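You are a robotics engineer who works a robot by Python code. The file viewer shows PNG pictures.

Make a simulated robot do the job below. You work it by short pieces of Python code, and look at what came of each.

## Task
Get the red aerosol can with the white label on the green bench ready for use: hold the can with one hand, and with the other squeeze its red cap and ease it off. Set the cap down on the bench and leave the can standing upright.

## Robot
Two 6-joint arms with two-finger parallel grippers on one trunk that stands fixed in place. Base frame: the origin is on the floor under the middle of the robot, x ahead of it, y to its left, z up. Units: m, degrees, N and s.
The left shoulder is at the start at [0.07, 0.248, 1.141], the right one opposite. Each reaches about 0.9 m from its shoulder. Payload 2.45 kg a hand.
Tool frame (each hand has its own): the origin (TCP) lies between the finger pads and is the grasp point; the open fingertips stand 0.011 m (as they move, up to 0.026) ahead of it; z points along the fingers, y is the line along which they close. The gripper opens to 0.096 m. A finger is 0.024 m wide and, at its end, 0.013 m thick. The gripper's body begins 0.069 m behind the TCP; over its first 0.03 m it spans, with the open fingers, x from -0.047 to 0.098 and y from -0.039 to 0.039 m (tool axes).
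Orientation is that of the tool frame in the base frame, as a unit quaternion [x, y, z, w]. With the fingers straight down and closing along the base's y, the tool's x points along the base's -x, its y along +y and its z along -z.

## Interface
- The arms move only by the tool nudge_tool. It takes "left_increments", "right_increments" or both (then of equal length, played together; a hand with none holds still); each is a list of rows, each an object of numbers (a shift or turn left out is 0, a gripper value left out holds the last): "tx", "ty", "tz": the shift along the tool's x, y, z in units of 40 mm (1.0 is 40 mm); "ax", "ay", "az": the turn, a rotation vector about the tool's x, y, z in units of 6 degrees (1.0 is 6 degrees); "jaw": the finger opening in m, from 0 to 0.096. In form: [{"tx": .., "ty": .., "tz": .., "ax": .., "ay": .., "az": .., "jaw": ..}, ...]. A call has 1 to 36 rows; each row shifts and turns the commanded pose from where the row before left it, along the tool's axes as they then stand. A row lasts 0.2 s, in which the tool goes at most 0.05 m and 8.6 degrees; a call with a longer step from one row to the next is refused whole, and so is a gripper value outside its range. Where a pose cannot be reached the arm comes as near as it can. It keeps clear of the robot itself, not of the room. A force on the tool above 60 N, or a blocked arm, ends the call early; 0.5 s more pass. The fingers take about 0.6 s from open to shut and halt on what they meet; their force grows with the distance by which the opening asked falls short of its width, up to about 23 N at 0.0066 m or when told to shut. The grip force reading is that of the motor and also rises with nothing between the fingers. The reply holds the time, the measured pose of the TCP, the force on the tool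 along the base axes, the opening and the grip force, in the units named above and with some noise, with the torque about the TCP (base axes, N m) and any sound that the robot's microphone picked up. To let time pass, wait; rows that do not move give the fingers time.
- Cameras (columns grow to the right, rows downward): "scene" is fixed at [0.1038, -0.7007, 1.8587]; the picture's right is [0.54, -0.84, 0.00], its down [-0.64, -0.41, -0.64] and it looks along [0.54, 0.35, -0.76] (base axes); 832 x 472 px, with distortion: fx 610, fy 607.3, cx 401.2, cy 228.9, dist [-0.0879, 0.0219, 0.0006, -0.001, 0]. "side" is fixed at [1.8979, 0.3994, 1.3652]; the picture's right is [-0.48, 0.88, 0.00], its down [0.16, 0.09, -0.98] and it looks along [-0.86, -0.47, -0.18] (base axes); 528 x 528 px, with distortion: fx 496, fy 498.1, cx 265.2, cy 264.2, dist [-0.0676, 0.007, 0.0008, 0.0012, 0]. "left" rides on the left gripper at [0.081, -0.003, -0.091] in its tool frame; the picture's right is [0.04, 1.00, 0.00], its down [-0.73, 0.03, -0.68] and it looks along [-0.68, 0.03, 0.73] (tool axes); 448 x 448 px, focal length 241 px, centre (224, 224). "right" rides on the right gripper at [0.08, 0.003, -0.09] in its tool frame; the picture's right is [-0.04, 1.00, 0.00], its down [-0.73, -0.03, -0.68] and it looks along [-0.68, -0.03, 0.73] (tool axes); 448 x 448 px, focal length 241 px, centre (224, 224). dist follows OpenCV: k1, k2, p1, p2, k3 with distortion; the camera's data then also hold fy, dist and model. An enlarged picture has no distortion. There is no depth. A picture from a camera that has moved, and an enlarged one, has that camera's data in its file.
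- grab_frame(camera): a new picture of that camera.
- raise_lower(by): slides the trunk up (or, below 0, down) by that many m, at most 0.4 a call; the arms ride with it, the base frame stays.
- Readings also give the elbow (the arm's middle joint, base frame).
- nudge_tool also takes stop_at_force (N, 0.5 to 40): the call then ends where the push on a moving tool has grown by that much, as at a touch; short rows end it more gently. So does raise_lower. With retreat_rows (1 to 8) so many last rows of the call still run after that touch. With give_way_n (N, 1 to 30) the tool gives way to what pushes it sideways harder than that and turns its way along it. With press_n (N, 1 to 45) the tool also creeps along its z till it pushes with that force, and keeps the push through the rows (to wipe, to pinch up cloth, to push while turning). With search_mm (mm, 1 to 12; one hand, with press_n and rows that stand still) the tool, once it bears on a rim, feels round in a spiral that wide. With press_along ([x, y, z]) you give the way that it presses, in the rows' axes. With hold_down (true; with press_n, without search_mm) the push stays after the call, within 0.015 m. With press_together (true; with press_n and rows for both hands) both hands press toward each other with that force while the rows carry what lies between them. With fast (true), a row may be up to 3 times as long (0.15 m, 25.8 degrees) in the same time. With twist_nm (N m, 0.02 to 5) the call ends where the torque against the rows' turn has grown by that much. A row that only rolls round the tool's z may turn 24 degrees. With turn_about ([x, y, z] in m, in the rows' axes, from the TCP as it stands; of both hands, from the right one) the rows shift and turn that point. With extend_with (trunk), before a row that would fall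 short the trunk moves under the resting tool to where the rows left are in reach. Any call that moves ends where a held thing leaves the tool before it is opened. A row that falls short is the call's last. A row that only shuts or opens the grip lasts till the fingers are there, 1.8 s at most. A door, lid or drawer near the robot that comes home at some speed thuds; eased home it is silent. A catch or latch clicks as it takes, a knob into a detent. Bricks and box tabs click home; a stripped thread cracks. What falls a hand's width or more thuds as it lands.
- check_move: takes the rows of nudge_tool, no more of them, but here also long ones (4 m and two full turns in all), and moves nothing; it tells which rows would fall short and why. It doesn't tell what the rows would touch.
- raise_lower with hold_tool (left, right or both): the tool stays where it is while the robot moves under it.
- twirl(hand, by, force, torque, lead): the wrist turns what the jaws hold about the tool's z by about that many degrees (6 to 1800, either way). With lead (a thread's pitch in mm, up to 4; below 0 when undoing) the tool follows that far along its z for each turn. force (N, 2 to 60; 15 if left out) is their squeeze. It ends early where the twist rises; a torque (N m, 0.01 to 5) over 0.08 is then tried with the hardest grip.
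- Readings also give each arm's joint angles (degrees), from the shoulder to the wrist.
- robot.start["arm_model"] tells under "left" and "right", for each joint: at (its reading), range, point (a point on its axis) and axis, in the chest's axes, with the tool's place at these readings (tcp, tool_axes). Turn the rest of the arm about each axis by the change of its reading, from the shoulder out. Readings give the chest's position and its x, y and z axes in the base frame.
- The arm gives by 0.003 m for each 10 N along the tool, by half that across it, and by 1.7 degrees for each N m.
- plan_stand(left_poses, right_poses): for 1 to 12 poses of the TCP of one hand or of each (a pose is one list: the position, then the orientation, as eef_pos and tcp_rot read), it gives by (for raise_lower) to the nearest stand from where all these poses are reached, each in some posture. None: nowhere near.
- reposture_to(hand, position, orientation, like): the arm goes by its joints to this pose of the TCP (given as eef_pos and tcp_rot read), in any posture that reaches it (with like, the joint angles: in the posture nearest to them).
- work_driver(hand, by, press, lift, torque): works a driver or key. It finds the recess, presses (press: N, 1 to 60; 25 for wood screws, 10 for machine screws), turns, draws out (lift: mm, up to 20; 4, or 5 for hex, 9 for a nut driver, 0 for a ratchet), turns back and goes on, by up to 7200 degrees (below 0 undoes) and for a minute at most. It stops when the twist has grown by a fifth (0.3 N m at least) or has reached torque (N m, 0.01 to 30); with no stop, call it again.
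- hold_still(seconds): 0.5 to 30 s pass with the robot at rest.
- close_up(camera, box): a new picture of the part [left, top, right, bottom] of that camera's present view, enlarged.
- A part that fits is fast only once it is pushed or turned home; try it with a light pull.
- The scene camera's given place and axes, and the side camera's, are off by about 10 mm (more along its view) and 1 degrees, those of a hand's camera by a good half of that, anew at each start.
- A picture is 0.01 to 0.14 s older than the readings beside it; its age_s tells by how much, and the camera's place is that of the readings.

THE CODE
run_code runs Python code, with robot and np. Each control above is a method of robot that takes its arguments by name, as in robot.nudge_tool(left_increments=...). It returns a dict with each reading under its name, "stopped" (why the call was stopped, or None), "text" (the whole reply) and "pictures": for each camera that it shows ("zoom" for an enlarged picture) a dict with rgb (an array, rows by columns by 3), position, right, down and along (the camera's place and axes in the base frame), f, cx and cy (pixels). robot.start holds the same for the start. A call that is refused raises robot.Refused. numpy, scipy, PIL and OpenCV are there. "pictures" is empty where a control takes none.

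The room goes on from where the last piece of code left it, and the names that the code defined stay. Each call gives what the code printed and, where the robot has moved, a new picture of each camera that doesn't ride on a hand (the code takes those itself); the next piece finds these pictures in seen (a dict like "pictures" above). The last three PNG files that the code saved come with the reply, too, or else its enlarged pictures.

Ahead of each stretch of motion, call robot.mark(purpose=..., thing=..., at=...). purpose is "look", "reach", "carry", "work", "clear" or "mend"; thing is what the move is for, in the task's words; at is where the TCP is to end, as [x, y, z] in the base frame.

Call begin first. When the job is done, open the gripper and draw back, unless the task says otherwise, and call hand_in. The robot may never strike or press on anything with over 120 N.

Request:
begin()

```text
The code runs in /workdir/runs/start0.
time: 0.0
left_eef_pos: [0.6801, 0.2486, 1.1882]
left_tcp_rot: [0.0, 1.0, 0.0, 0.0]
left_wrist_force: [0.1, -0.4, 0.8]
left_moment: [-0.01, -0.02, 0.02]
left_width: 0.0959
left_grasp_force: 0.1
left_joint angles: [133.9, 0.0, 0.0, 46.1, 0.0, -87.5, 0.0]
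left_elbow: [0.3612, 0.2461, 1.379]
right_eef_pos: [0.5634, -0.2483, 1.1891]
right_tcp_rot: [0.001, 1.0, 0.001, -0.001]
right_wrist_force: [0.2, 0.1, 0.5]
right_moment: [0.01, 0.01, 0.01]
right_width: 0.0959
right_grasp_force: 0.1
right_joint angles: [155.6, 0.0, 0.0, 84.6, 0.0, -70.8, 0.0]
right_elbow: [0.2551, -0.246, 1.4678]
trunk travel left (down, up): [-0.625, 0.215]
chest position: [0.0042, -0.0006, 1.1405]
chest axes: [[1.0, 0.0, -0.0042], [0.0, 1.0, 0.0], [0.0042, 0.0, 1.0]]
at 0 s; pictures: scene, side
```

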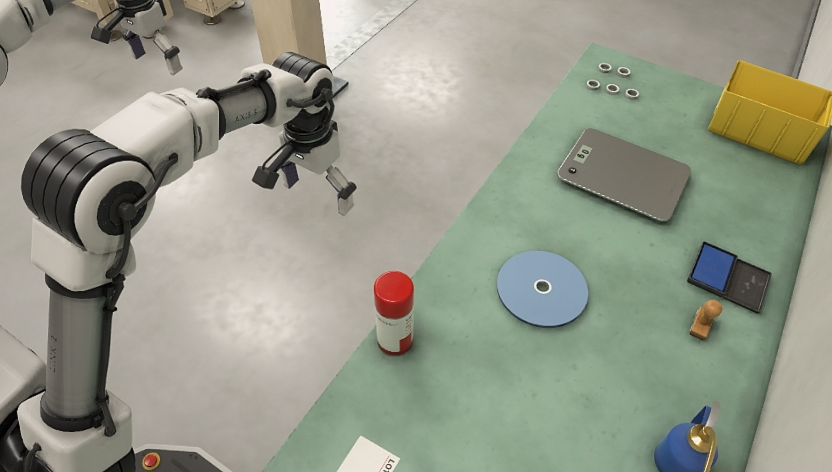

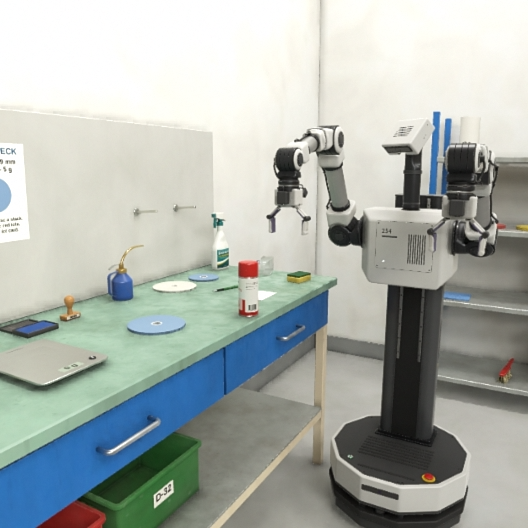

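```python
import json
print({k:(v if k not in('pictures','arm_model','text') else '...') for k,v in robot.start.items()})
print(json.dumps(robot.start['arm_model'],default=lambda o:np.array(o).tolist()))
for c,p in robot.start['pictures'].items():
    print(c,{k:v for k,v in p.items() if k!='rgb'})
from PIL import Image
z1=robot.close_up(camera='scene',box=[334,252,454,372])
z2=robot.close_up(camera='side',box=[204,244,292,332])
for n,z in (('z1',z1),('z2',z2)):
    p=z['pictures']['zoom']; print({k:v for k,v in p.items() if k!='rgb'},p['rgb'].shape)
    Image.fromarray(p['rgb']).save(n+'.png')
```

```text
{'stopped': None, 'text': '...', 'time': 0.0, 'left_eef_pos': [0.6801, 0.2486, 1.1882], 'left_tcp_rot': [0.0, 1.0, 0.0, 0.0], 'left_wrist_force': [0.1, -0.4, 0.8], 'left_moment': [-0.01, -0.02, 0.02], 'left_width': 0.0959, 'left_grasp_force': 0.1, 'left_joint angles': [133.9, 0.0, 0.0, 46.1, 0.0, -87.5, 0.0], 'left_elbow': [0.3612, 0.2461, 1.379], 'right_eef_pos': [0.5634, -0.2483, 1.1891], 'right_tcp_rot': [0.001, 1.0, 0.001, -0.001], 'right_wrist_force': [0.2, 0.1, 0.5], 'right_moment': [0.01, 0.01, 0.01], 'right_width': 0.0959, 'right_grasp_force': 0.1, 'right_joint angles': [155.6, 0.0, 0.0, 84.6, 0.0, -70.8, 0.0], 'right_elbow': [0.2551, -0.246, 1.4678], 'trunk travel left (down, up)': [-0.625, 0.215], 'chest position': [0.0042, -0.0006, 1.1405], 'chest axes': [[1.0, 0.0, -0.0042], [0.0, 1.0, 0.0], [0.0042, 0.0, 1.0]], 'pictures': '...', 'arm_model': '...'}
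{"left": {"at": [133.86, 0.01, 0.0, 46.14, -0.01, -87.52, -0.01], "range": [[-66.0, 170.0], [-23.0, 147.0], [0.0, 0.0], [2.0, 144.0], [-164.0, 164.0], [-115.0, 115.0], [-172.0, 172.0]], "point": [[0.0652, 0.1759, 0.0005], [0.0652, 0.2482, 0.0005], [0.1461, 0.2483, 0.079], [0.3566, 0.2483, 0.2398], [0.4572, 0.2483, 0.2672], [0.6687, 0.2483, 0.2597], [0.6691, 0.2483, 0.2047]], "axis": [[0.0, -1.0, 0.0], [-0.6959, 0.0, 0.7181], [0.0, 0.0, 0.0], [-0.0001, 1.0, -0.0001], [-0.9994, -0.0001, 0.0357], [0.0001, -1.0, 0.0], [-0.0076, 0.0, 1.0]], "slides": [false, false, false, false, false, false, false], "tcp": [0.6703, 0.2483, 0.0531], "tool_axes": [[-1.0, 0.0, -0.0076], [0.0, 1.0, 0.0], [0.0076, 0.0, -1.0]]}, "right": {"at": [155.6, 0.01, 0.0, 84.56, 0.01, -70.82, 0.0], "range": [[-66.0, 170.0], [-23.0, 147.0], [0.0, 0.0], [2.0, 144.0], [-164.0, 164.0], [-115.0, 115.0], [-172.0, 172.0]], "point": [[0.0652, -0.1759, 0.0005], [0.0652, -0.2482, 0.0005], [0.1113, -0.2482, 0.1034], [0.2472, -0.2483, 0.3307], [0.3515, -0.2483, 0.3281], [0.5519, -0.2483, 0.2602], [0.5524, -0.2482, 0.2052]], "axis": [[0.0, -1.0, 0.0], [0.9124, 0.0, -0.4092], [0.0, 0.0, 0.0], [0.0, 1.0, 0.0001], [0.9471, 0.0, -0.3209], [-0.0001, -1.0, -0.0002], [0.008, 0.0002, -1.0]], "slides": [false, false, false, false, false, false, false], "tcp": [0.5536, -0.2482, 0.0536], "tool_axes": [[-1.0, 0.0001, -0.008], [0.0001, 1.0, 0.0002], [0.008, 0.0002, -1.0]]}}
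scene {'position': array([ 0.1038, -0.7007,  1.8587]), 'right': array([ 0.5421, -0.8403,  0.    ]), 'down': array([-0.6424, -0.4144, -0.6447]), 'along': array([ 0.5417,  0.3495, -0.7645]), 'f': 610.0, 'cx': 401.2, 'cy': 228.9, 'fy': 607.3, 'dist': array([-0.0879,  0.0219,  0.0006, -0.001 ,  0.    ]), 'model': 'radial', 'age_s': 0.079}
right {'position': array([ 0.4826, -0.2456,  1.28  ]), 'right': array([ 4.010e-02,  9.992e-01, -4.000e-04]), 'down': array([ 0.7335, -0.0292,  0.679 ]), 'along': array([ 0.6785, -0.0276, -0.7341]), 'f': 240.6, 'cx': 224.0, 'cy': 224.0, 'age_s': 0.018}
left {'position': array([0.6001, 0.2446, 1.277 ]), 'right': array([-0.0391,  0.9992,  0.0013]), 'down': array([0.7336, 0.0278, 0.679 ]), 'along': array([ 0.6785,  0.0276, -0.734 ]), 'f': 240.6, 'cx': 224.0, 'cy': 224.0, 'age_s': 0.033}
side {'position': array([1.8979, 0.3994, 1.3652]), 'right': array([-0.4826,  0.8758,  0.    ]), 'down': array([ 0.1614,  0.0889, -0.9829]), 'along': array([-0.8608, -0.4744, -0.1843]), 'f': 496.0, 'cx': 265.2, 'cy': 264.2, 'fy': 498.1, 'dist': array([-0.0676,  0.007 ,  0.0008,  0.0012,  0.    ]), 'model': 'radial', 'age_s': 0.079}
{'position': array([ 0.1038, -0.7007,  1.8587]), 'right': array([ 0.5421, -0.8403,  0.    ]), 'down': array([-0.6424, -0.4144, -0.6447]), 'along': array([ 0.5417,  0.3495, -0.7645]), 'f': 2380.8, 'cx': 444.1, 'cy': -90.6, 'age_s': 0.079} (474, 832, 3)
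{'position': array([1.8979, 0.3994, 1.3652]), 'right': array([-0.4826,  0.8758,  0.    ]), 'down': array([ 0.1614,  0.0889, -0.9829]), 'along': array([-0.8608, -0.4744, -0.1843]), 'f': 2969.2, 'cx': 367.1, 'cy': 121.6, 'age_s': 0.079} (528, 528, 3)
at 0 s; pictures: z1.png, z2.png
```

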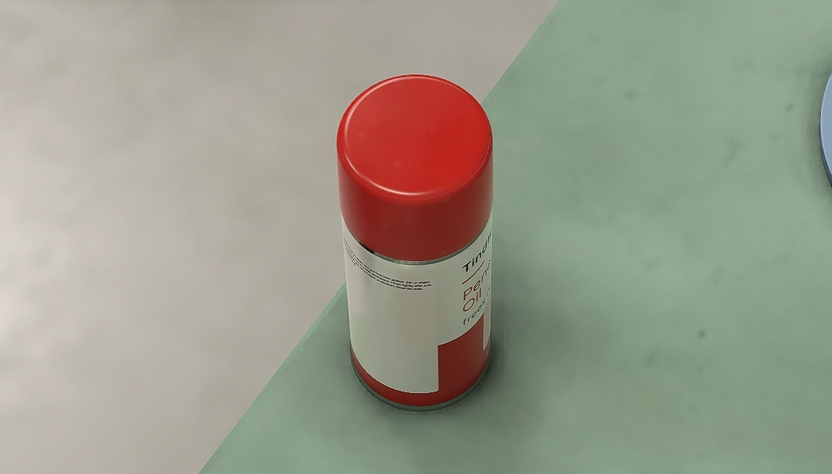

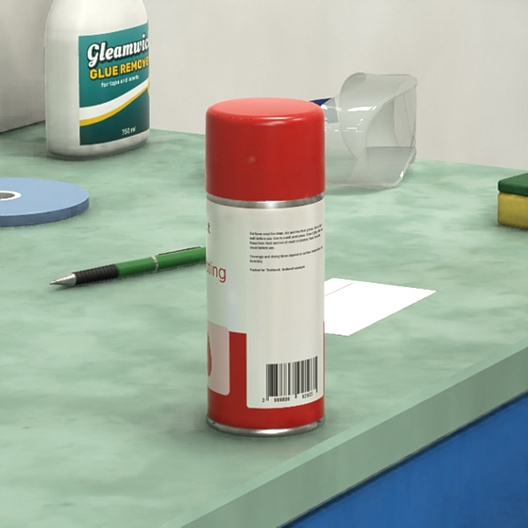

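```python
import cv2
from scipy.spatial.transform import Rotation as R
def ray(p,u,v):
    if 'dist' in p:
        K=np.array([[p['f'],0,p['cx']],[0,p.get('fy',p['f']),p['cy']],[0,0,1]])
        x,y=cv2.undistortPoints(np.array([[[u,v]]],float),K,np.array(p['dist']))[0,0]
    else:
        x,y=(u-p['cx'])/p['f'],(v-p['cy'])/p.get('fy',p['f'])
    d=x*np.array(p['right'])+y*np.array(p['down'])+np.array(p['along'])
    return np.array(p['position']),d/np.linalg.norm(d)
def tri(*rs):
    A=np.zeros((3,3));b=np.zeros(3)
    for o,d in rs:
        M=np.eye(3)-np.outer(d,d);A+=M;b+=M@o
    X=np.linalg.solve(A,b)
    return X,[np.linalg.norm((np.eye(3)-np.outer(d,d))@(X-o)) for o,d in rs]
def onz(p,u,v,z):
    o,d=ray(p,u,v);return o+d*(z-o[2])/d[2]
def proj(p,X):
    X=np.atleast_2d(X)-np.array(p['position'])
    c=np.stack([X@np.array(p['right']),X@np.array(p['down']),X@np.array(p['along'])],1)
    if 'dist' in p:
        K=np.array([[p['f'],0,p['cx']],[0,p.get('fy',p['f']),p['cy']],[0,0,1]])
        return cv2.projectPoints(c,np.zeros(3),np.zeros(3),K,np.array(p['dist']))[0][:,0]
    return np.stack([p['cx']+p['f']*c[:,0]/c[:,2],p['cy']+p['f']*c[:,1]/c[:,2]],1)
P1=z1['pictures']['zoom'];P2=z2['pictures']['zoom']
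print('top',tri(ray(P1,415,135),ray(P2,264,108)))
print('bot',tri(ray(P1,420,355),ray(P2,266,423)))
for c in ('left','right'):
    Image.fromarray(robot.start['pictures'][c]['rgb']).resize((896,896),Image.LANCZOS).save(c+'.png')
```

```text
top (array([ 0.55303391, -0.4010479 ,  1.07944367]), [np.float64(0.003299984215909513), np.float64(0.0032999842159095153)])
bot (array([ 0.55368952, -0.40102508,  0.90463213]), [np.float64(0.0030163875246873436), np.float64(0.0030163875246872157)])
at 0 s; pictures: left.png, right.png
```

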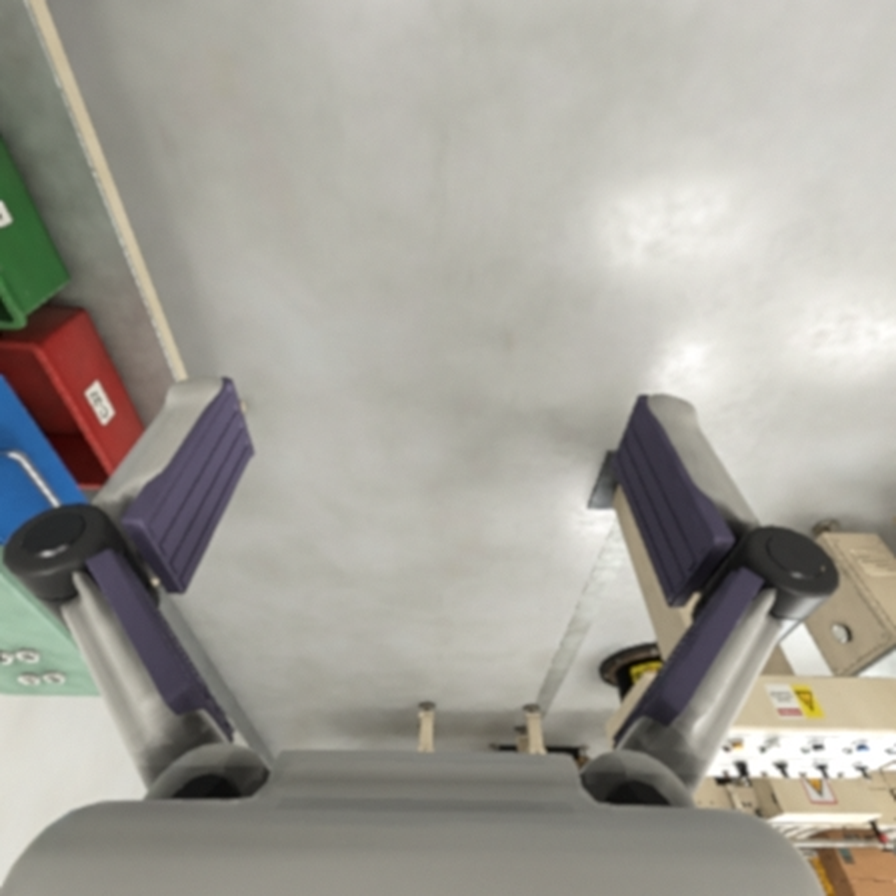

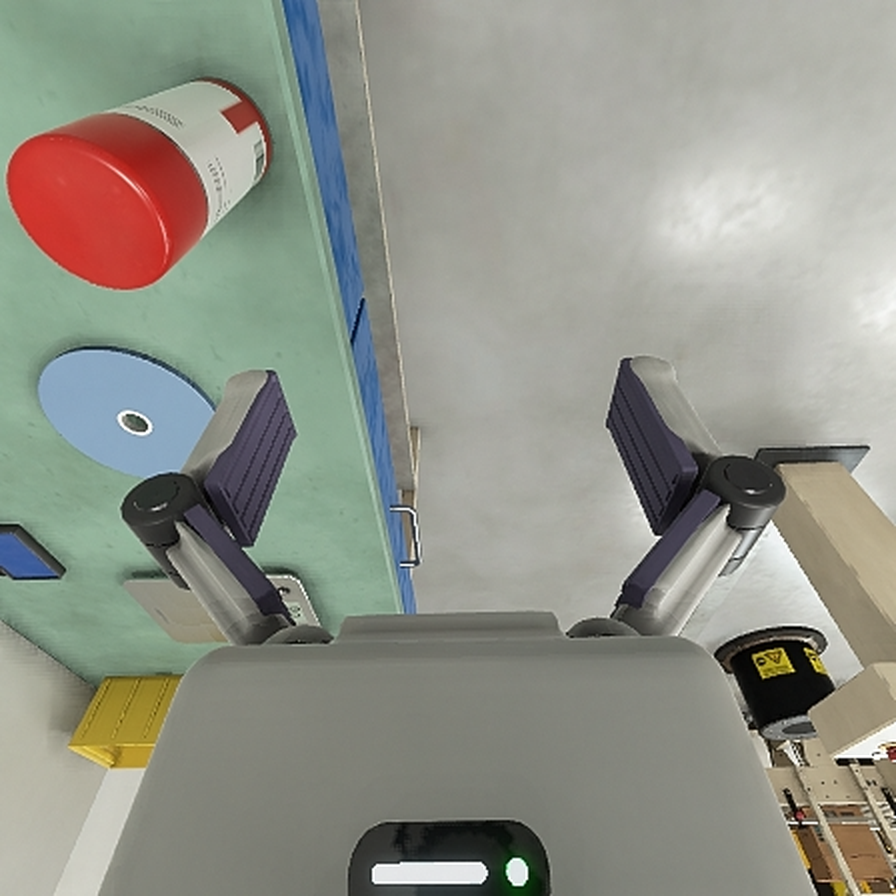

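```python
S=robot.start['pictures']['scene'];SD=robot.start['pictures']['side'];RC=robot.start['pictures']['right']
for uv in [(265,470),(340,372),(420,264),(500,160),(590,44),(800,75),(750,470),(543,287),(625,175),(365,437),(400,458),(706,335),(690,450),(730,277),(612,85)]:
    print(uv,onz(S,*uv,0.905).round(3))
print('side')
for uv in [(0,465),(336,280),(157,324),(262,295),(298,280)]:
    print(uv,onz(SD,*uv,0.905).round(3))
print('rc')
for uv in [(272,0),(330,330),(385,605),(135,422)]:
    print(uv,onz(RC,uv[0]/2,uv[1]/2,0.905).round(3))
def quat(z,x):
    z=np.array(z,float);z/=np.linalg.norm(z);x=np.array(x,float);x-=z*(x@z);x/=np.linalg.norm(x)
    return R.from_matrix(np.stack([x,np.cross(z,x),z],1)).as_quat()
for ang in (-30,-50,-70,-90):
    a=np.radians(ang)
    for up in (1,-1):
        q=quat([np.cos(a),np.sin(a),0],[0,0,up])
        try:
            r=robot.plan_stand(left_poses=[[0.553,-0.401,0.97]+list(q)])
            print(ang,up,r['text'])
        except Exception as e: print(ang,up,e)
```

```text
(265, 470) [ 0.252 -0.354  0.905]
(340, 372) [ 0.452 -0.351  0.905]
(420, 264) [ 0.724 -0.344  0.905]
(500, 160) [ 1.074 -0.342  0.905]
(590, 44) [ 1.644 -0.341  0.905]
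(800, 75) [ 1.843 -0.885  0.905]
(750, 470) [ 0.658 -1.     0.905]
(543, 287) [ 0.804 -0.57   0.905]
(625, 175) [ 1.185 -0.6    0.905]
(365, 437) [ 0.381 -0.453  0.905]
(400, 458) [ 0.383 -0.519  0.905]
(706, 335) [ 0.868 -0.869  0.905]
(690, 450) [ 0.64  -0.906  0.905]
(730, 277) [ 1.026 -0.875  0.905]
(612, 85) [ 1.493 -0.46   0.905]
side
(0, 465) [ 1.489 -0.316  0.905]
(336, 280) [-0.077 -0.34   0.905]
(157, 324) [ 0.78  -0.597  0.905]
(262, 295) [ 0.306 -0.492  0.905]
(298, 280) [ 0.002 -0.484  0.905]
rc
(272, 0) [ 0.477 -0.346  0.905]
(330, 330) [ 0.686 -0.356  0.905]
(385, 605) [ 1.15  -0.368  0.905]
(135, 422) [ 0.781 -0.575  0.905]
-30 1 by: None
-30 -1 by: None
-50 1 by: None
-50 -1 by: None
-70 1 by: None
-70 -1 by: None
-90 1 by: None
-90 -1 by: None
at 0 s; pictures: scene, side
```

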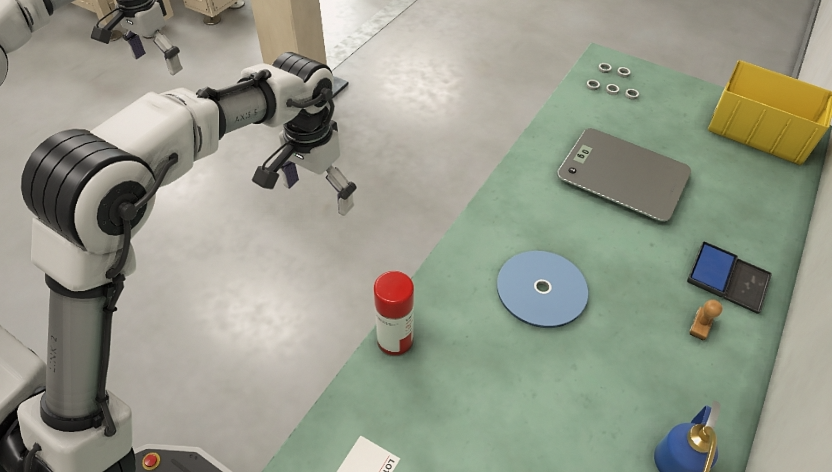

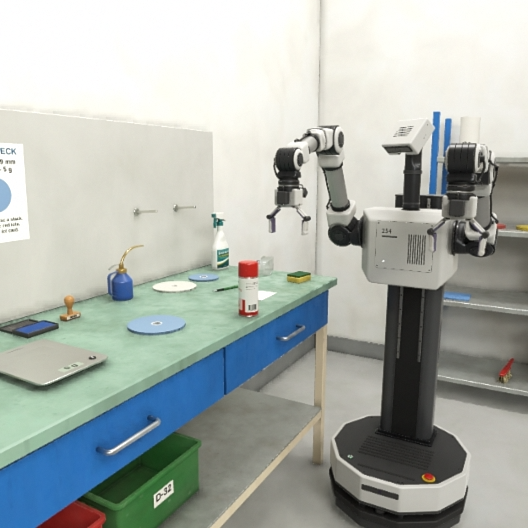

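```python
AM=robot.start['arm_model']
CH=np.array(robot.start['chest position']);CA=np.array(robot.start['chest axes']).T
def fk(h,q,ch=None,full=False):
    m=AM[h];ch=CH if ch is None else ch
    Rm=np.eye(3);t=np.zeros(3);pts=[]
    for i in range(7):
        ax=np.array(m['axis'][i]);p=np.array(m['point'][i])
        pts.append(ch+CA@(Rm@p+t))
        if np.linalg.norm(ax)<.5: continue
        Ri=R.from_rotvec(ax/np.linalg.norm(ax)*np.radians(q[i]-m['at'][i])).as_matrix()
        t=t+Rm@(p-Ri@p);Rm=Rm@Ri
    P=ch+CA@(Rm@np.array(m['tcp'])+t);Ro=CA@Rm@np.array(m['tool_axes']).T
    return (P,Ro,pts) if full else (P,Ro)
for h in('left','right'):
    P,Ro,pts=fk(h,robot.start[h+'_joint angles'],full=True);print(P.round(4),R.from_matrix(Ro).as_quat().round(3),np.round(pts,3))
from scipy.optimize import least_squares,minimize
IDX=[0,1,3,4,5,6]
def ik(h,P,Ro,q0,ch=None):
    rg=np.array(AM[h]['range'])[IDX]
    def f(x):
        q=np.zeros(7);q[IDX]=x;p,r=fk(h,q,ch)
        return np.r_[(p-P)*10,R.from_matrix(r@Ro.T).as_rotvec()]
    x0=np.clip(np.array(q0,float)[IDX],rg[:,0]+.01,rg[:,1]-.01)
    s=least_squares(f,x0,bounds=(rg[:,0],rg[:,1]),x_scale=57.)
    q=np.zeros(7);q[IDX]=s.x
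    return q,np.linalg.norm(s.fun)
rg=np.array(AM['left']['range'])[IDX]
def fy(x):
    q=np.zeros(7);q[IDX]=x;return fk('left',q)[0][1]
s=minimize(fy,[90,-20,20,90,-60,0],bounds=rg);print(s.x,s.fun)
s=minimize(fy,[90,-20,20,-90,-60,0],bounds=rg);print(s.x,s.fun)
```

```text
[0.6749 0.2476 1.1914] [-0.     1.    -0.     0.003] [[0.069 0.175 1.141]
 [0.069 0.248 1.141]
 [0.151 0.248 1.219]
 [0.362 0.248 1.379]
 [0.462 0.248 1.406]
 [0.674 0.248 1.398]
 [0.674 0.248 1.343]]
[ 0.5579 -0.2488  1.1916] [-0.     1.    -0.     0.002] [[ 0.069 -0.176  1.141]
 [ 0.069 -0.249  1.141]
 [ 0.116 -0.249  1.243]
 [ 0.253 -0.249  1.47 ]
 [ 0.357 -0.249  1.467]
 [ 0.557 -0.249  1.398]
 [ 0.557 -0.249  1.343]]
[ 9.00000000e+01 -2.30000000e+01  5.64514446e+00  9.24297052e+01
 -6.71188068e+01 -4.14229507e-04] -0.2279713115250041
[ 9.00000000e+01 -2.30000000e+01  5.67959041e+00 -8.75823564e+01
  6.71219189e+01  7.01789875e-03] -0.22807281572433813
at 0 s; pictures: none, as the robot has not moved
```

```python
za=robot.close_up(camera='scene',box=[200,90,420,215])['pictures']['zoom']
zb=robot.close_up(camera='side',box=[240,140,340,240])['pictures']['zoom']
zc=robot.close_up(camera='side',box=[405,150,515,260])['pictures']['zoom']
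def draw(p,pts,name,s=1):
    im=p['rgb'].copy()
    if s!=1: im=cv2.resize(im,None,fx=s,fy=s,interpolation=cv2.INTER_CUBIC)
    if len(pts):
        for u,v in proj(p,np.array(pts)): cv2.circle(im,(int(round(u*s)),int(round(v*s))),2,(255,255,0),-1)
    Image.fromarray(im).save(name)
def pose(r,h): return np.array(r[h+'_eef_pos']),R.from_quat(r[h+'_tcp_rot']).as_matrix()
def tips(r,h):
    P,Ro=pose(r,h);w=r[h+'_width']/2
    return [P+Ro@np.array([x,y,0.011]) for x in(-.012,.012) for y in(-w,w)]+[P+Ro@np.array([x,y,z]) for x in(-.047,.098) for y in(-.039,.039) for z in (-.069,)]
draw(za,tips(robot.start,'right'),'a.png');draw(zb,tips(robot.start,'right'),'b.png',1.5);draw(zc,tips(robot.start,'left'),'c.png',1.5)
```

```text
at 0 s; pictures: a.png, b.png, c.png
```

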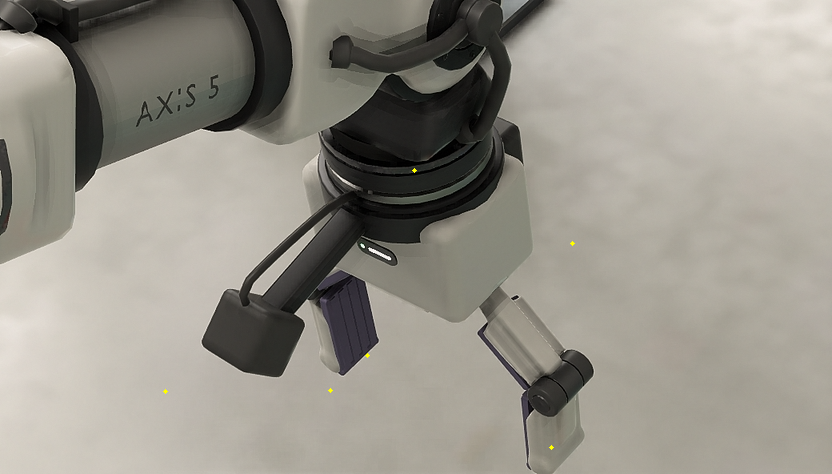

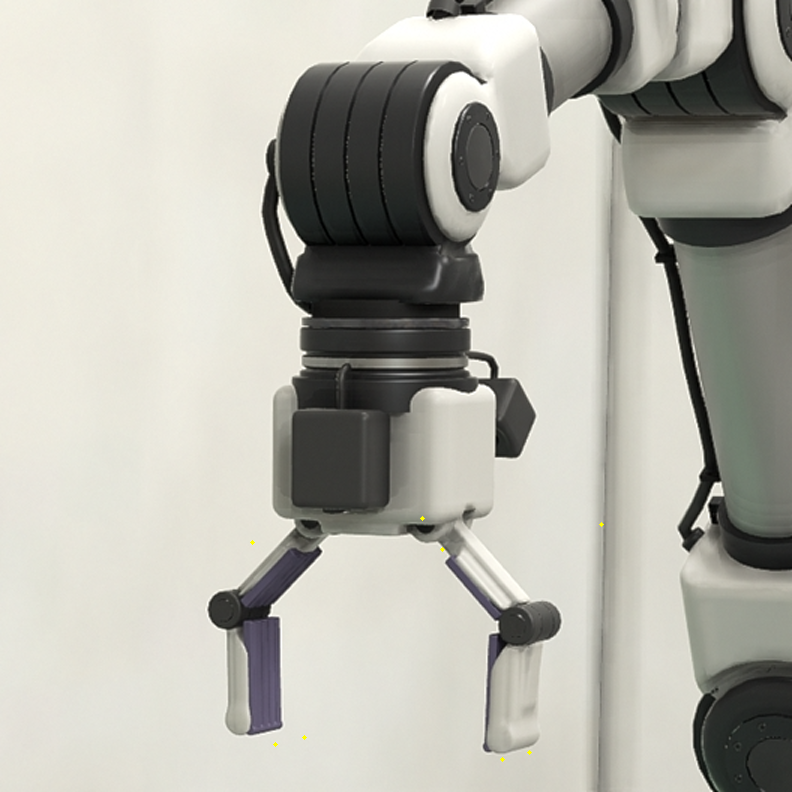

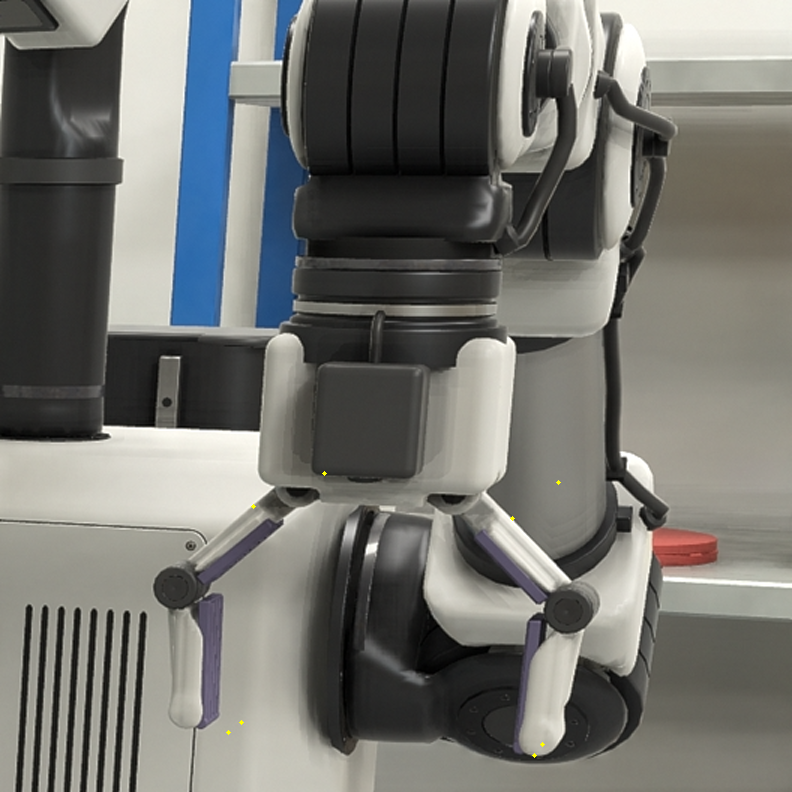

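```python
zr=robot.close_up(camera='right',box=[50,150,410,330])['pictures']['zoom']
zl=robot.close_up(camera='left',box=[0,160,440,380])['pictures']['zoom']
for n,p in(('a.png',zr),('b.png',zl)):
    print({k:v for k,v in p.items() if k!='rgb'},p['rgb'].shape)
draw(zr,tips(robot.start,'right')[:4],'a.png',3);draw(zl,tips(robot.start,'left')[:4],'b.png',3)
```

```text
{'position': array([ 0.4826, -0.2456,  1.28  ]), 'right': array([ 4.010e-02,  9.992e-01, -4.000e-04]), 'down': array([ 0.7335, -0.0292,  0.679 ]), 'along': array([ 0.6785, -0.0276, -0.7341]), 'f': 299.4, 'cx': 216.5, 'cy': 204.1, 'age_s': 0.018} (448, 448, 3)
{'position': array([0.6001, 0.2446, 1.277 ]), 'right': array([-0.0391,  0.9992,  0.0013]), 'down': array([0.7336, 0.0278, 0.679 ]), 'along': array([ 0.6785,  0.0276, -0.734 ]), 'f': 245.0, 'cx': 228.1, 'cy': 219.9, 'age_s': 0.033} (448, 448, 3)
at 0 s; pictures: a.png, b.png
```

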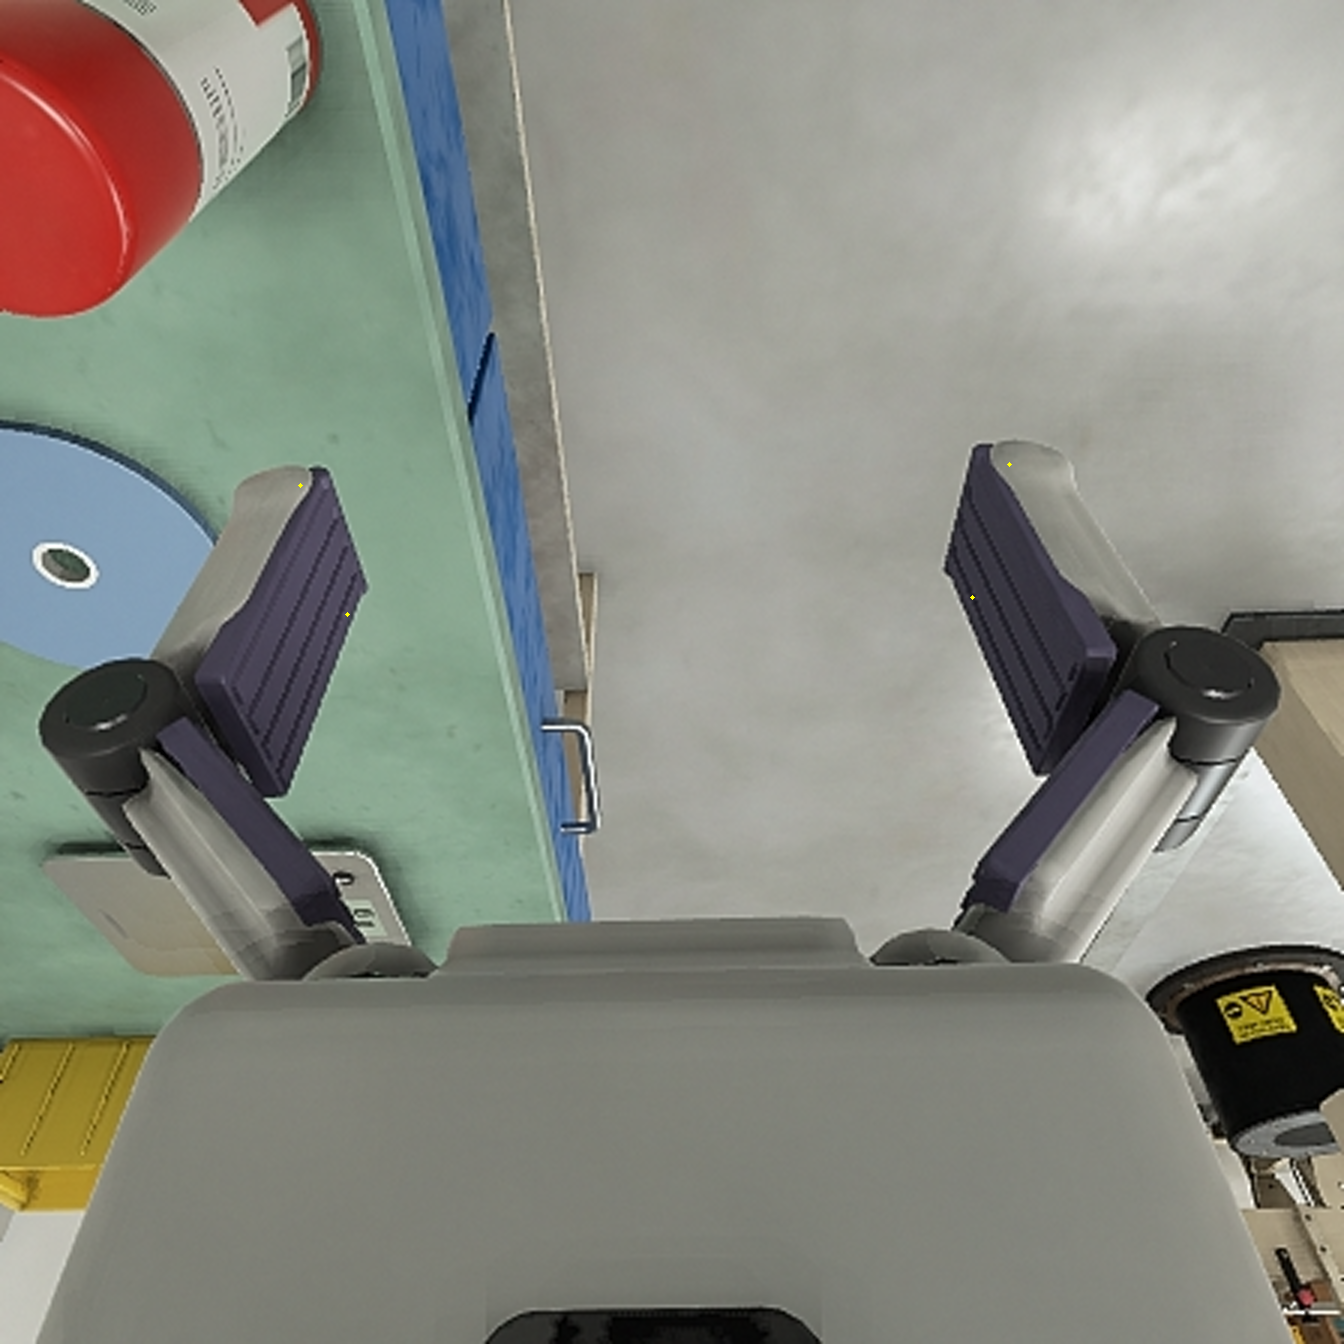

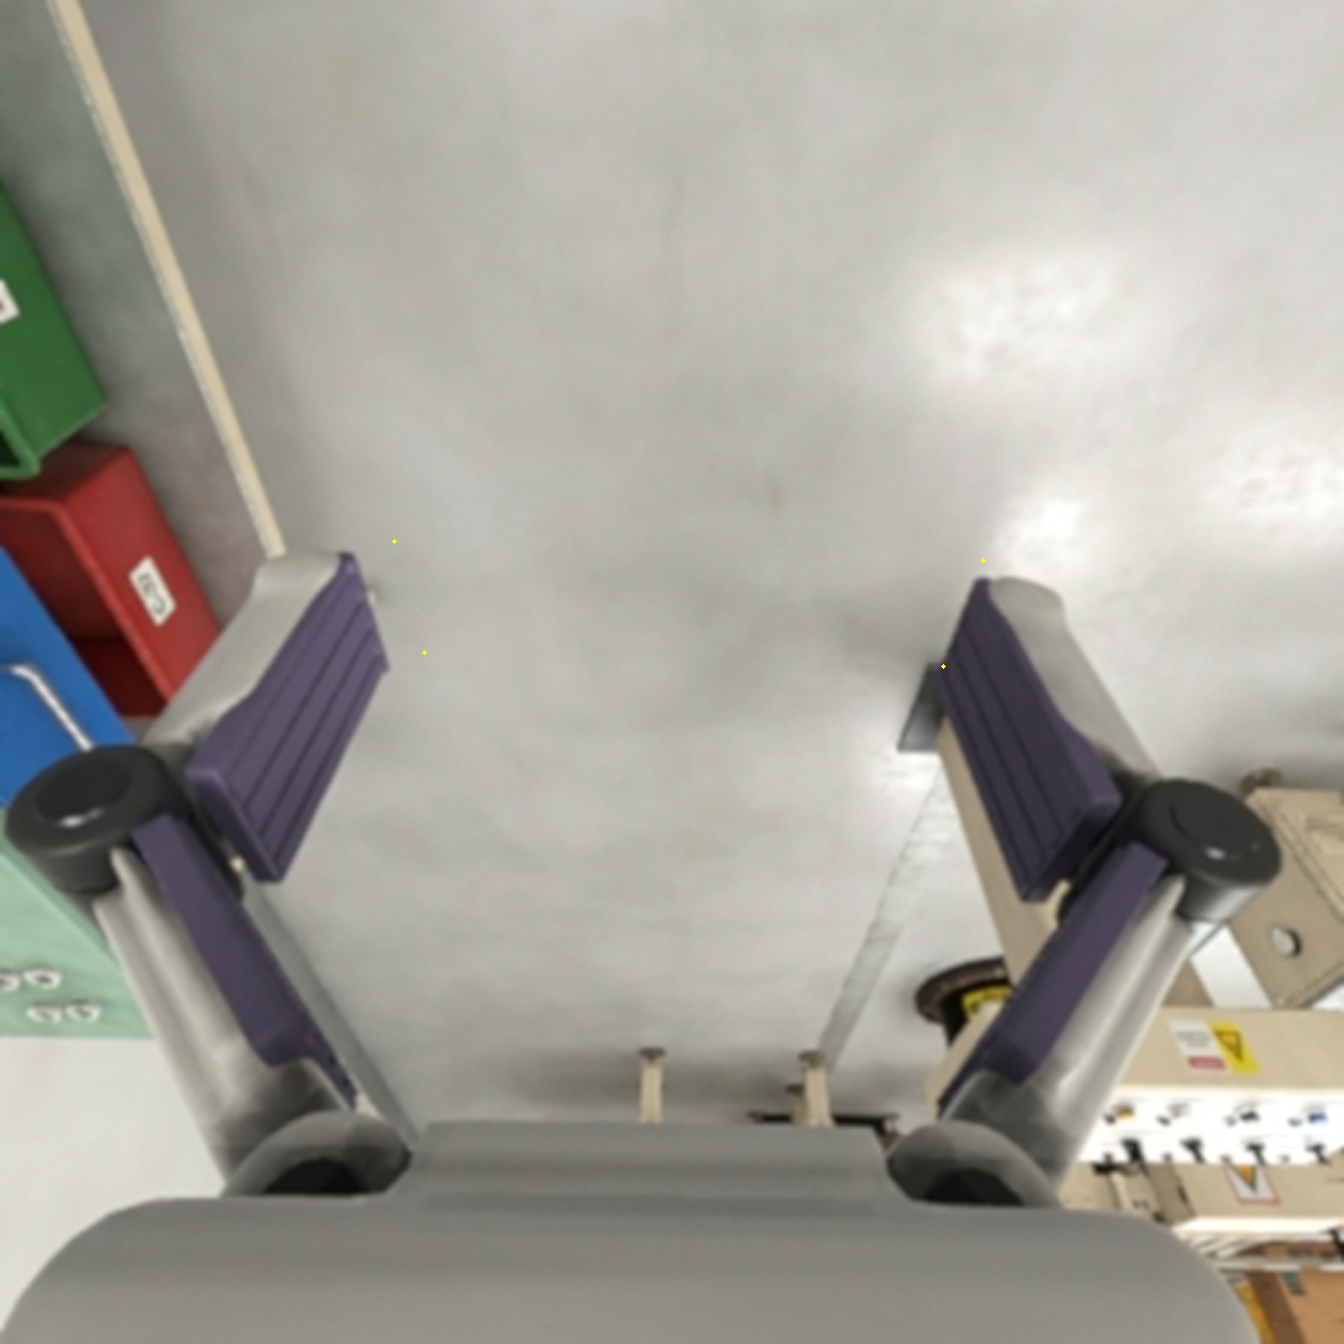

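```python
CAMS=['scene','side','left','right']
def corr(p,c,cal=None):
    d=(CAL if cal is None else cal)[c]
    M=np.stack([p['right'],p['down'],p['along']],1).astype(float)
    U,_,Vt=np.linalg.svd(M);M=U@Vt
    q=dict(p);q['position']=np.array(p['position'])+M@d[:3]
    M2=M@R.from_rotvec(d[3:]).as_matrix()
    q['right'],q['down'],q['along']=M2.T
    return q
st=robot.start
def T(h,v): P,Ro=pose(st,h);return P+Ro@np.array(v)
def unpack(x):
    cal={c:x[6*i:6*i+6] for i,c in enumerate(CAMS)};return cal,x[24:30],x[30:36],x[36:]
def dist_axis(p,uv,c,a=np.array([0,0,1.])):
    o,d=ray(p,*uv);n=np.cross(d,a);n/=np.linalg.norm(n);return abs((c-o)@n)
def res(x):
    cal,g,cn,ex=unpack(x);a,zt,zb_,kx,ky,kz=g;w=0.048
    cx,cy,z0,rad,zc_,ztop=cn;out=[]
    def pt(p,c,X,uv,s,sig): out.extend((proj(corr(p,c,cal),X)[0]*s-np.array(uv))/sig)
    F=[(a,-w,zt),(-a,-w,zt),(a,-w,zb_),(-a,-w,zb_),(a,w,zt),(-a,w,zt),(a,w,zb_),(-a,w,zb_),(kx,-ky,kz),(kx,ky,kz)]
    for f,uv in zip(F,[(328,470),(368,587),(218,680),(285,795),(974,447),(945,568),(1092,655),(1038,773),(107,700),(1208,668)]): pt(zr,'right',T('right',f),uv,3,3)
    for f,uv in zip(F,[(354,556),(388,666),(215,778),(278,880),(979,581),(937,679),(1090,806),(1027,898),(82,795),(1213,823)]): pt(zl,'left',T('left',f),uv,3,3)
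    pt(za,'scene',T('right',(a,w,zt)),(342,374),1,2);pt(za,'scene',T('right',(-a,w,zt)),(378,343),1,2);pt(za,'scene',T('right',(kx,-ky,kz)),(543,400),1,2)
    pt(zb,'side',T('right',(-kx,-ky,kz)),(222,608),1.5,2);pt(zb,'side',T('right',(-kx,ky,kz)),(517,623),1.5,2)
    pt(zb,'side',T('right',(-a,-w,zt)),(250,735),1.5,3);pt(zb,'side',T('right',(a,-w,zt)),(282,728),1.5,3)
    pt(zc,'side',T('left',(-kx,-ky,kz)),(175,587),1.5,2);pt(zc,'side',T('left',(-kx,ky,kz)),(568,608),1.5,2)
    C=np.array([cx,cy,0])
    for p,c,s,sil,rim,bot,top in [(P1,'scene',1,[(337,150),(341,215),(350,350),(493,145),(493,220),(490,355)],[(360,243),(420,263),(470,243)],[(420,411),(370,392),(470,393)],[(415,74)]),
        (P2,'side',1,[(206,125),(206,190),(208,410),(324,125),(325,190),(325,410)],[(266,201)],[(266,438)],[(264,97)]),
        (RC,'right',2,[(60,123),(150,95),(195,79),(165,277),(210,230),(262,177)],[(130,115),(180,148),(207,200)],[(240,88),(265,120),(272,150)],[(7,175),(50,260)])]:
        pc=corr(p,c,cal)
        for uv in sil: out.append((dist_axis(pc,np.array(uv)/s,C)-rad)/0.0007)
        for L,z,rr in((rim,zc_,rad),(bot,z0,rad-.001),(top,ztop-.001,rad-.002)):
            for uv in L:
                o,d=ray(pc,*(np.array(uv)/s));X=o+d*(z-o[2])/d[2];out.append((np.linalg.norm(X[:2]-C[:2])-rr)*abs(d[2])/0.0007)
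    D=np.array([ex[0],ex[1],z0+.005])
    pt(S,'scene',D,(542.5,286.5),1,1);pt(SD,'side',D,(157,323),1,1);pt(RC,'right',D,(135,422),2,2)
    for c in CAMS:
        k=1 if c in('scene','side') else .55
        out.extend(cal[c]/(k*np.array([.007,.007,.012,.012,.012,.012])))
    out.append((zt-.011)/.001);out.append((a-.011)/.001)
    return np.array(out)
x0=np.r_[np.zeros(24),.011,.011,-.027,.013,.058,-.033,.553,-.401,.905,.0325,1.03,1.079,.79,-.57]
s=least_squares(res,x0,x_scale=.005)
CAL,g,cn,ex=unpack(s.x);sd=np.sqrt(np.diag(np.linalg.inv(s.jac.T@s.jac)))
for c in CAMS: print(c,(CAL[c][:3]*1000).round(1),np.degrees(CAL[c][3:]).round(2))
print(g.round(4),cn.round(4),ex.round(3),'sd',sd[30:36].round(4));print(s.fun.round(1))
```

```text
scene [ -3.    2.2 -17. ] [-0.43  0.02  0.71]
side [4.1 4.  3.6] [-0.05  0.2  -0.16]
left [ 3.9 -2.   8.2] [ 0.44 -0.08 -0.24]
right [-1.   4.5 -9.2] [-0.08  0.51  0.26]
[ 0.0109  0.0111 -0.0314  0.0109  0.0607 -0.0338] [ 0.542  -0.3992  0.8975  0.0321  1.0276  1.0739] [ 0.787 -0.578] sd [0.0007 0.0007 0.0014 0.0002 0.0013 0.0013]
[-1.5 -0.4 -2.2 -2.   2.8  0.5  0.5  0.5  1.7 -0.2  1.7 -1.9 -2.4  0.4
 -1.3  1.  -0.5  0.6  1.1  0.5 -1.4 -0.3 -1.4 -1.4  0.6  0.   1.6  1.9
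 -0.1 -1.2  0.9  0.2  0.2 -1.3 -1.7  1.8  0.5 -0.4  0.2  0.4  0.5 -0.2
 -1.2 -0.5  0.6  0.7  0.9  1.4 -1.7  1.4  0.9 -1.8 -1.  -1.5  0.9 -0.6
 -0.3  0.3 -0.9 -0.4  0.4 -0.4  0.2 -0.4  0.2  0.4 -0.1 -0.4  0.2  0.3
  0.  -0.3  0.  -0.3 -0.9 -0.1  0.  -0.3  0.5 -0.4  0.1 -0.2  0.8  1.3
  0.2 -0.9 -0.2  0.1  0.2  1.1 -0.4 -0.1 -0.6  0.9  0.2  0.9 -0.2  1.4
  0.6 -0.1 -0.4  0.3 -1.4 -0.6  0.   1.   0.6  0.6  0.3 -0.1  0.3 -0.2
  1.  -0.5  1.2  1.2 -0.2 -0.6 -0.3  1.2 -1.4 -0.2  1.3  0.7  0.1 -0.1]
at 0 s; pictures: none, as the robot has not moved
```

```python
def ori(az,tilt):
    a=np.radians(az);t=np.radians(tilt);h=np.array([np.cos(a),np.sin(a),0]);up=np.array([0,0,1.])
    z=h*np.cos(t)-up*np.sin(t);x=-h*np.sin(t)-up*np.cos(t)
    return np.stack([x,np.cross(z,x),z],1)
def hv(az): a=np.radians(az);return np.array([np.cos(a),np.sin(a),0])
UP=np.array([0,0,1.]);CAN=np.array([.542,-.399,.899])
qr=np.array(st['right_joint angles']);ql=np.array(st['left_joint angles'])
def show(n,h,P,Ro,q0,ch=None):
    q,e=ik(h,P,Ro,q0,ch);print(n,np.round(P,3),q.round(0),round(e,3),'elbow',fk(h,q,ch,True)[2][3].round(2));return q
for az in(-50,-40,-30):
    G=CAN+UP*.085
    q=show(f'pre{az}','right',G-hv(az)*.07+UP*.02,ori(az,20),qr);q=show('grasp','right',G,ori(az,20),q);show('lift','right',G+UP*.04,ori(az,20),q)
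for M in ([.52,-.10,1.03],[.55,-.10,1.03],[.55,-.08,1.0]):
  M=np.array(M)
  for azr,azl in((40,-110),(50,-100)):
    print('--',M,azr,azl)
    q1=show('R meet','right',M,ori(azr,20),q)
    L=M+UP*.06
    q2=show('L pre','left',L-hv(azl)*.08,ori(azl,0),ql);q2=show('L grip','left',L,ori(azl,0),q2);show('L up','left',L+UP*.065,ori(azl,0),q2)
    show('R hand','right',L+UP*.085,ori(azl+90,90),qr)
show('cap place','right',np.array([.44,-.44,.935]),ori(-10,90),qr)
```

```text
pre-50 [ 0.497 -0.345  1.004] [ 139.  -19.    0.  132. -109.  -51.  172.] 0.172 elbow [ 0.33 -0.12  1.39]
grasp [ 0.542 -0.399  0.984] [ 132.    0.    0.  127. -126.  -65.  172.] 0.075 elbow [ 0.37 -0.25  1.37]
lift [ 0.542 -0.399  1.024] [ 138.    0.    0.  130. -127.  -65.  172.] 0.015 elbow [ 0.34 -0.25  1.4 ]
pre-40 [ 0.488 -0.354  1.004] [ 142.   -5.    0.  141. -135.  -59.  172.] 0.24 elbow [ 0.33 -0.22  1.42]
grasp [ 0.542 -0.399  0.984] [ 133.    9.    0.  133. -145.  -72.  172.] 0.062 elbow [ 0.36 -0.31  1.37]
lift [ 0.542 -0.399  1.024] [ 139.    8.    0.  134. -143.  -70.  172.] 0.002 elbow [ 0.34 -0.3   1.4 ]
pre-30 [ 0.481 -0.364  1.004] [ 140.    5.    0.  144. -147.  -68.  172.] 0.213 elbow [ 0.33 -0.28  1.41]
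grasp [ 0.542 -0.399  0.984] [ 133.   18.    0.  136. -160.  -78.  170.] 0.0 elbow [ 0.35 -0.36  1.36]
lift [ 0.542 -0.399  1.024] [ 140.   18.    0.  138. -158.  -74.  166.] 0.0 elbow [ 0.32 -0.37  1.4 ]
-- [ 0.52 -0.1   1.03] 40 -110
R meet [ 0.52 -0.1   1.03] [141.  -9.   0. 139. -37.  73.   7.] 0.0 elbow [ 0.33 -0.19  1.41]
L pre [ 0.547 -0.025  1.09 ] [ 122.  -10.    0.   83.   84. -101. -142.] 0.0 elbow [0.4  0.18 1.31]
L grip [ 0.52 -0.1   1.09] [ 125.  -21.    0.   86.   95. -101. -143.] 0.0 elbow [0.37 0.11 1.32]
L up [ 0.52  -0.1    1.155] [ 132.  -21.    0.   87.   97. -103. -136.] 0.0 elbow [0.35 0.11 1.35]
R hand [ 0.52  -0.1    1.175] [160. -21.   0.  90.  21. -70.  20.] 0.0 elbow [ 0.22 -0.11  1.46]
-- [ 0.52 -0.1   1.03] 50 -100
R meet [ 0.52 -0.1   1.03] [140.  -0.   0. 134. -52.  67.   4.] 0.0 elbow [ 0.34 -0.25  1.41]
L pre [ 0.534 -0.021  1.09 ] [ 127.  -10.    0.   96.   91.  -96. -149.] 0.0 elbow [0.38 0.18 1.34]
L grip [ 0.52 -0.1   1.09] [ 129.  -23.    0.   96.  104.  -98. -147.] 0.0 elbow [0.36 0.1  1.33]
L up [ 0.52  -0.1    1.155] [ 137.  -23.    0.   96.  105.  -99. -140.] 0.0 elbow [0.33 0.1  1.37]
R hand [ 0.52  -0.1    1.175] [160. -21.   0.  90.  21. -70.  10.] 0.0 elbow [ 0.22 -0.11  1.46]
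-- [ 0.55 -0.1   1.03] 40 -110
R meet [ 0.55 -0.1   1.03] [140.  -7.   0. 133. -38.  68.   9.] 0.0 elbow [ 0.33 -0.2   1.41]
L pre [ 0.577 -0.025  1.09 ] [ 119.   -9.    0.   74.   84. -101. -137.] 0.0 elbow [0.41 0.19 1.29]
L grip [ 0.55 -0.1   1.09] [ 121.  -19.    0.   78.   94. -100. -138.] 0.0 elbow [0.39 0.13 1.3 ]
L up [ 0.55  -0.1    1.155] [ 128.  -19.    0.   79.   96. -101. -132.] 0.0 elbow [0.37 0.12 1.34]
R hand [ 0.55  -0.1    1.175] [155. -20.   0.  83.  19. -72.  23.] 0.0 elbow [ 0.25 -0.12  1.45]
-- [ 0.55 -0.1   1.03] 50 -100
R meet [ 0.55 -0.1   1.03] [139.  -0.   0. 129. -53.  64.   8.] 0.0 elbow [ 0.34 -0.25  1.4 ]
L pre [ 0.564 -0.021  1.09 ] [ 124.   -9.    0.   89.   91.  -96. -145.] 0.0 elbow [0.39 0.19 1.32]
L grip [ 0.55 -0.1   1.09] [ 125.  -20.    0.   88.  102.  -95. -143.] 0.0 elbow [0.37 0.12 1.32]
L up [ 0.55  -0.1    1.155] [ 133.  -20.    0.   89.  103.  -97. -136.] 0.0 elbow [0.35 0.12 1.36]
R hand [ 0.55  -0.1    1.175] [155. -20.   0.  83.  19. -72.  13.] 0.0 elbow [ 0.25 -0.12  1.45]
-- [ 0.55 -0.08  1.  ] 40 -110
R meet [ 0.55 -0.08  1.  ] [135. -13.   0. 132. -33.  73.  10.] 0.0 elbow [ 0.35 -0.16  1.38]
L pre [ 0.577 -0.005  1.06 ] [ 115.   -7.    0.   74.   81. -101. -140.] 0.0 elbow [0.42 0.2  1.27]
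L grip [ 0.55 -0.08  1.06] [ 118.  -17.    0.   78.   91.  -99. -142.] 0.0 elbow [0.4  0.14 1.28]
L up [ 0.55  -0.08   1.125] [ 125.  -17.    0.   80.   92. -101. -136.] 0.0 elbow [0.38 0.14 1.32]
R hand [ 0.55  -0.08   1.145] [154. -23.   0.  85.  22. -69.  22.] 0.0 elbow [ 0.25 -0.1   1.44]
-- [ 0.55 -0.08  1.  ] 50 -100
R meet [ 0.55 -0.08  1.  ] [134.  -5.   0. 128. -48.  69.   7.] 0.0 elbow [ 0.36 -0.21  1.38]
L pre [ 5.64e-01 -1.00e-03  1.06e+00] [ 121.   -6.    0.   88.   88.  -95. -148.] 0.0 elbow [0.41 0.21 1.31]
L grip [ 0.55 -0.08  1.06] [ 122.  -17.    0.   88.   99.  -95. -147.] 0.0 elbow [0.39 0.14 1.3 ]
L up [ 0.55  -0.08   1.125] [ 130.  -18.    0.   90.  100.  -96. -141.] 0.0 elbow [0.36 0.13 1.35]
R hand [ 0.55  -0.08   1.145] [154. -23.   0.  85.  22. -69.  12.] 0.0 elbow [ 0.25 -0.1   1.44]
cap place [ 0.44  -0.44   0.935] [151.  46.   0. 117. -63. -45.  37.] 0.0 elbow [ 0.22 -0.52  1.35]
at 0 s; pictures: none, as the robot has not moved
```

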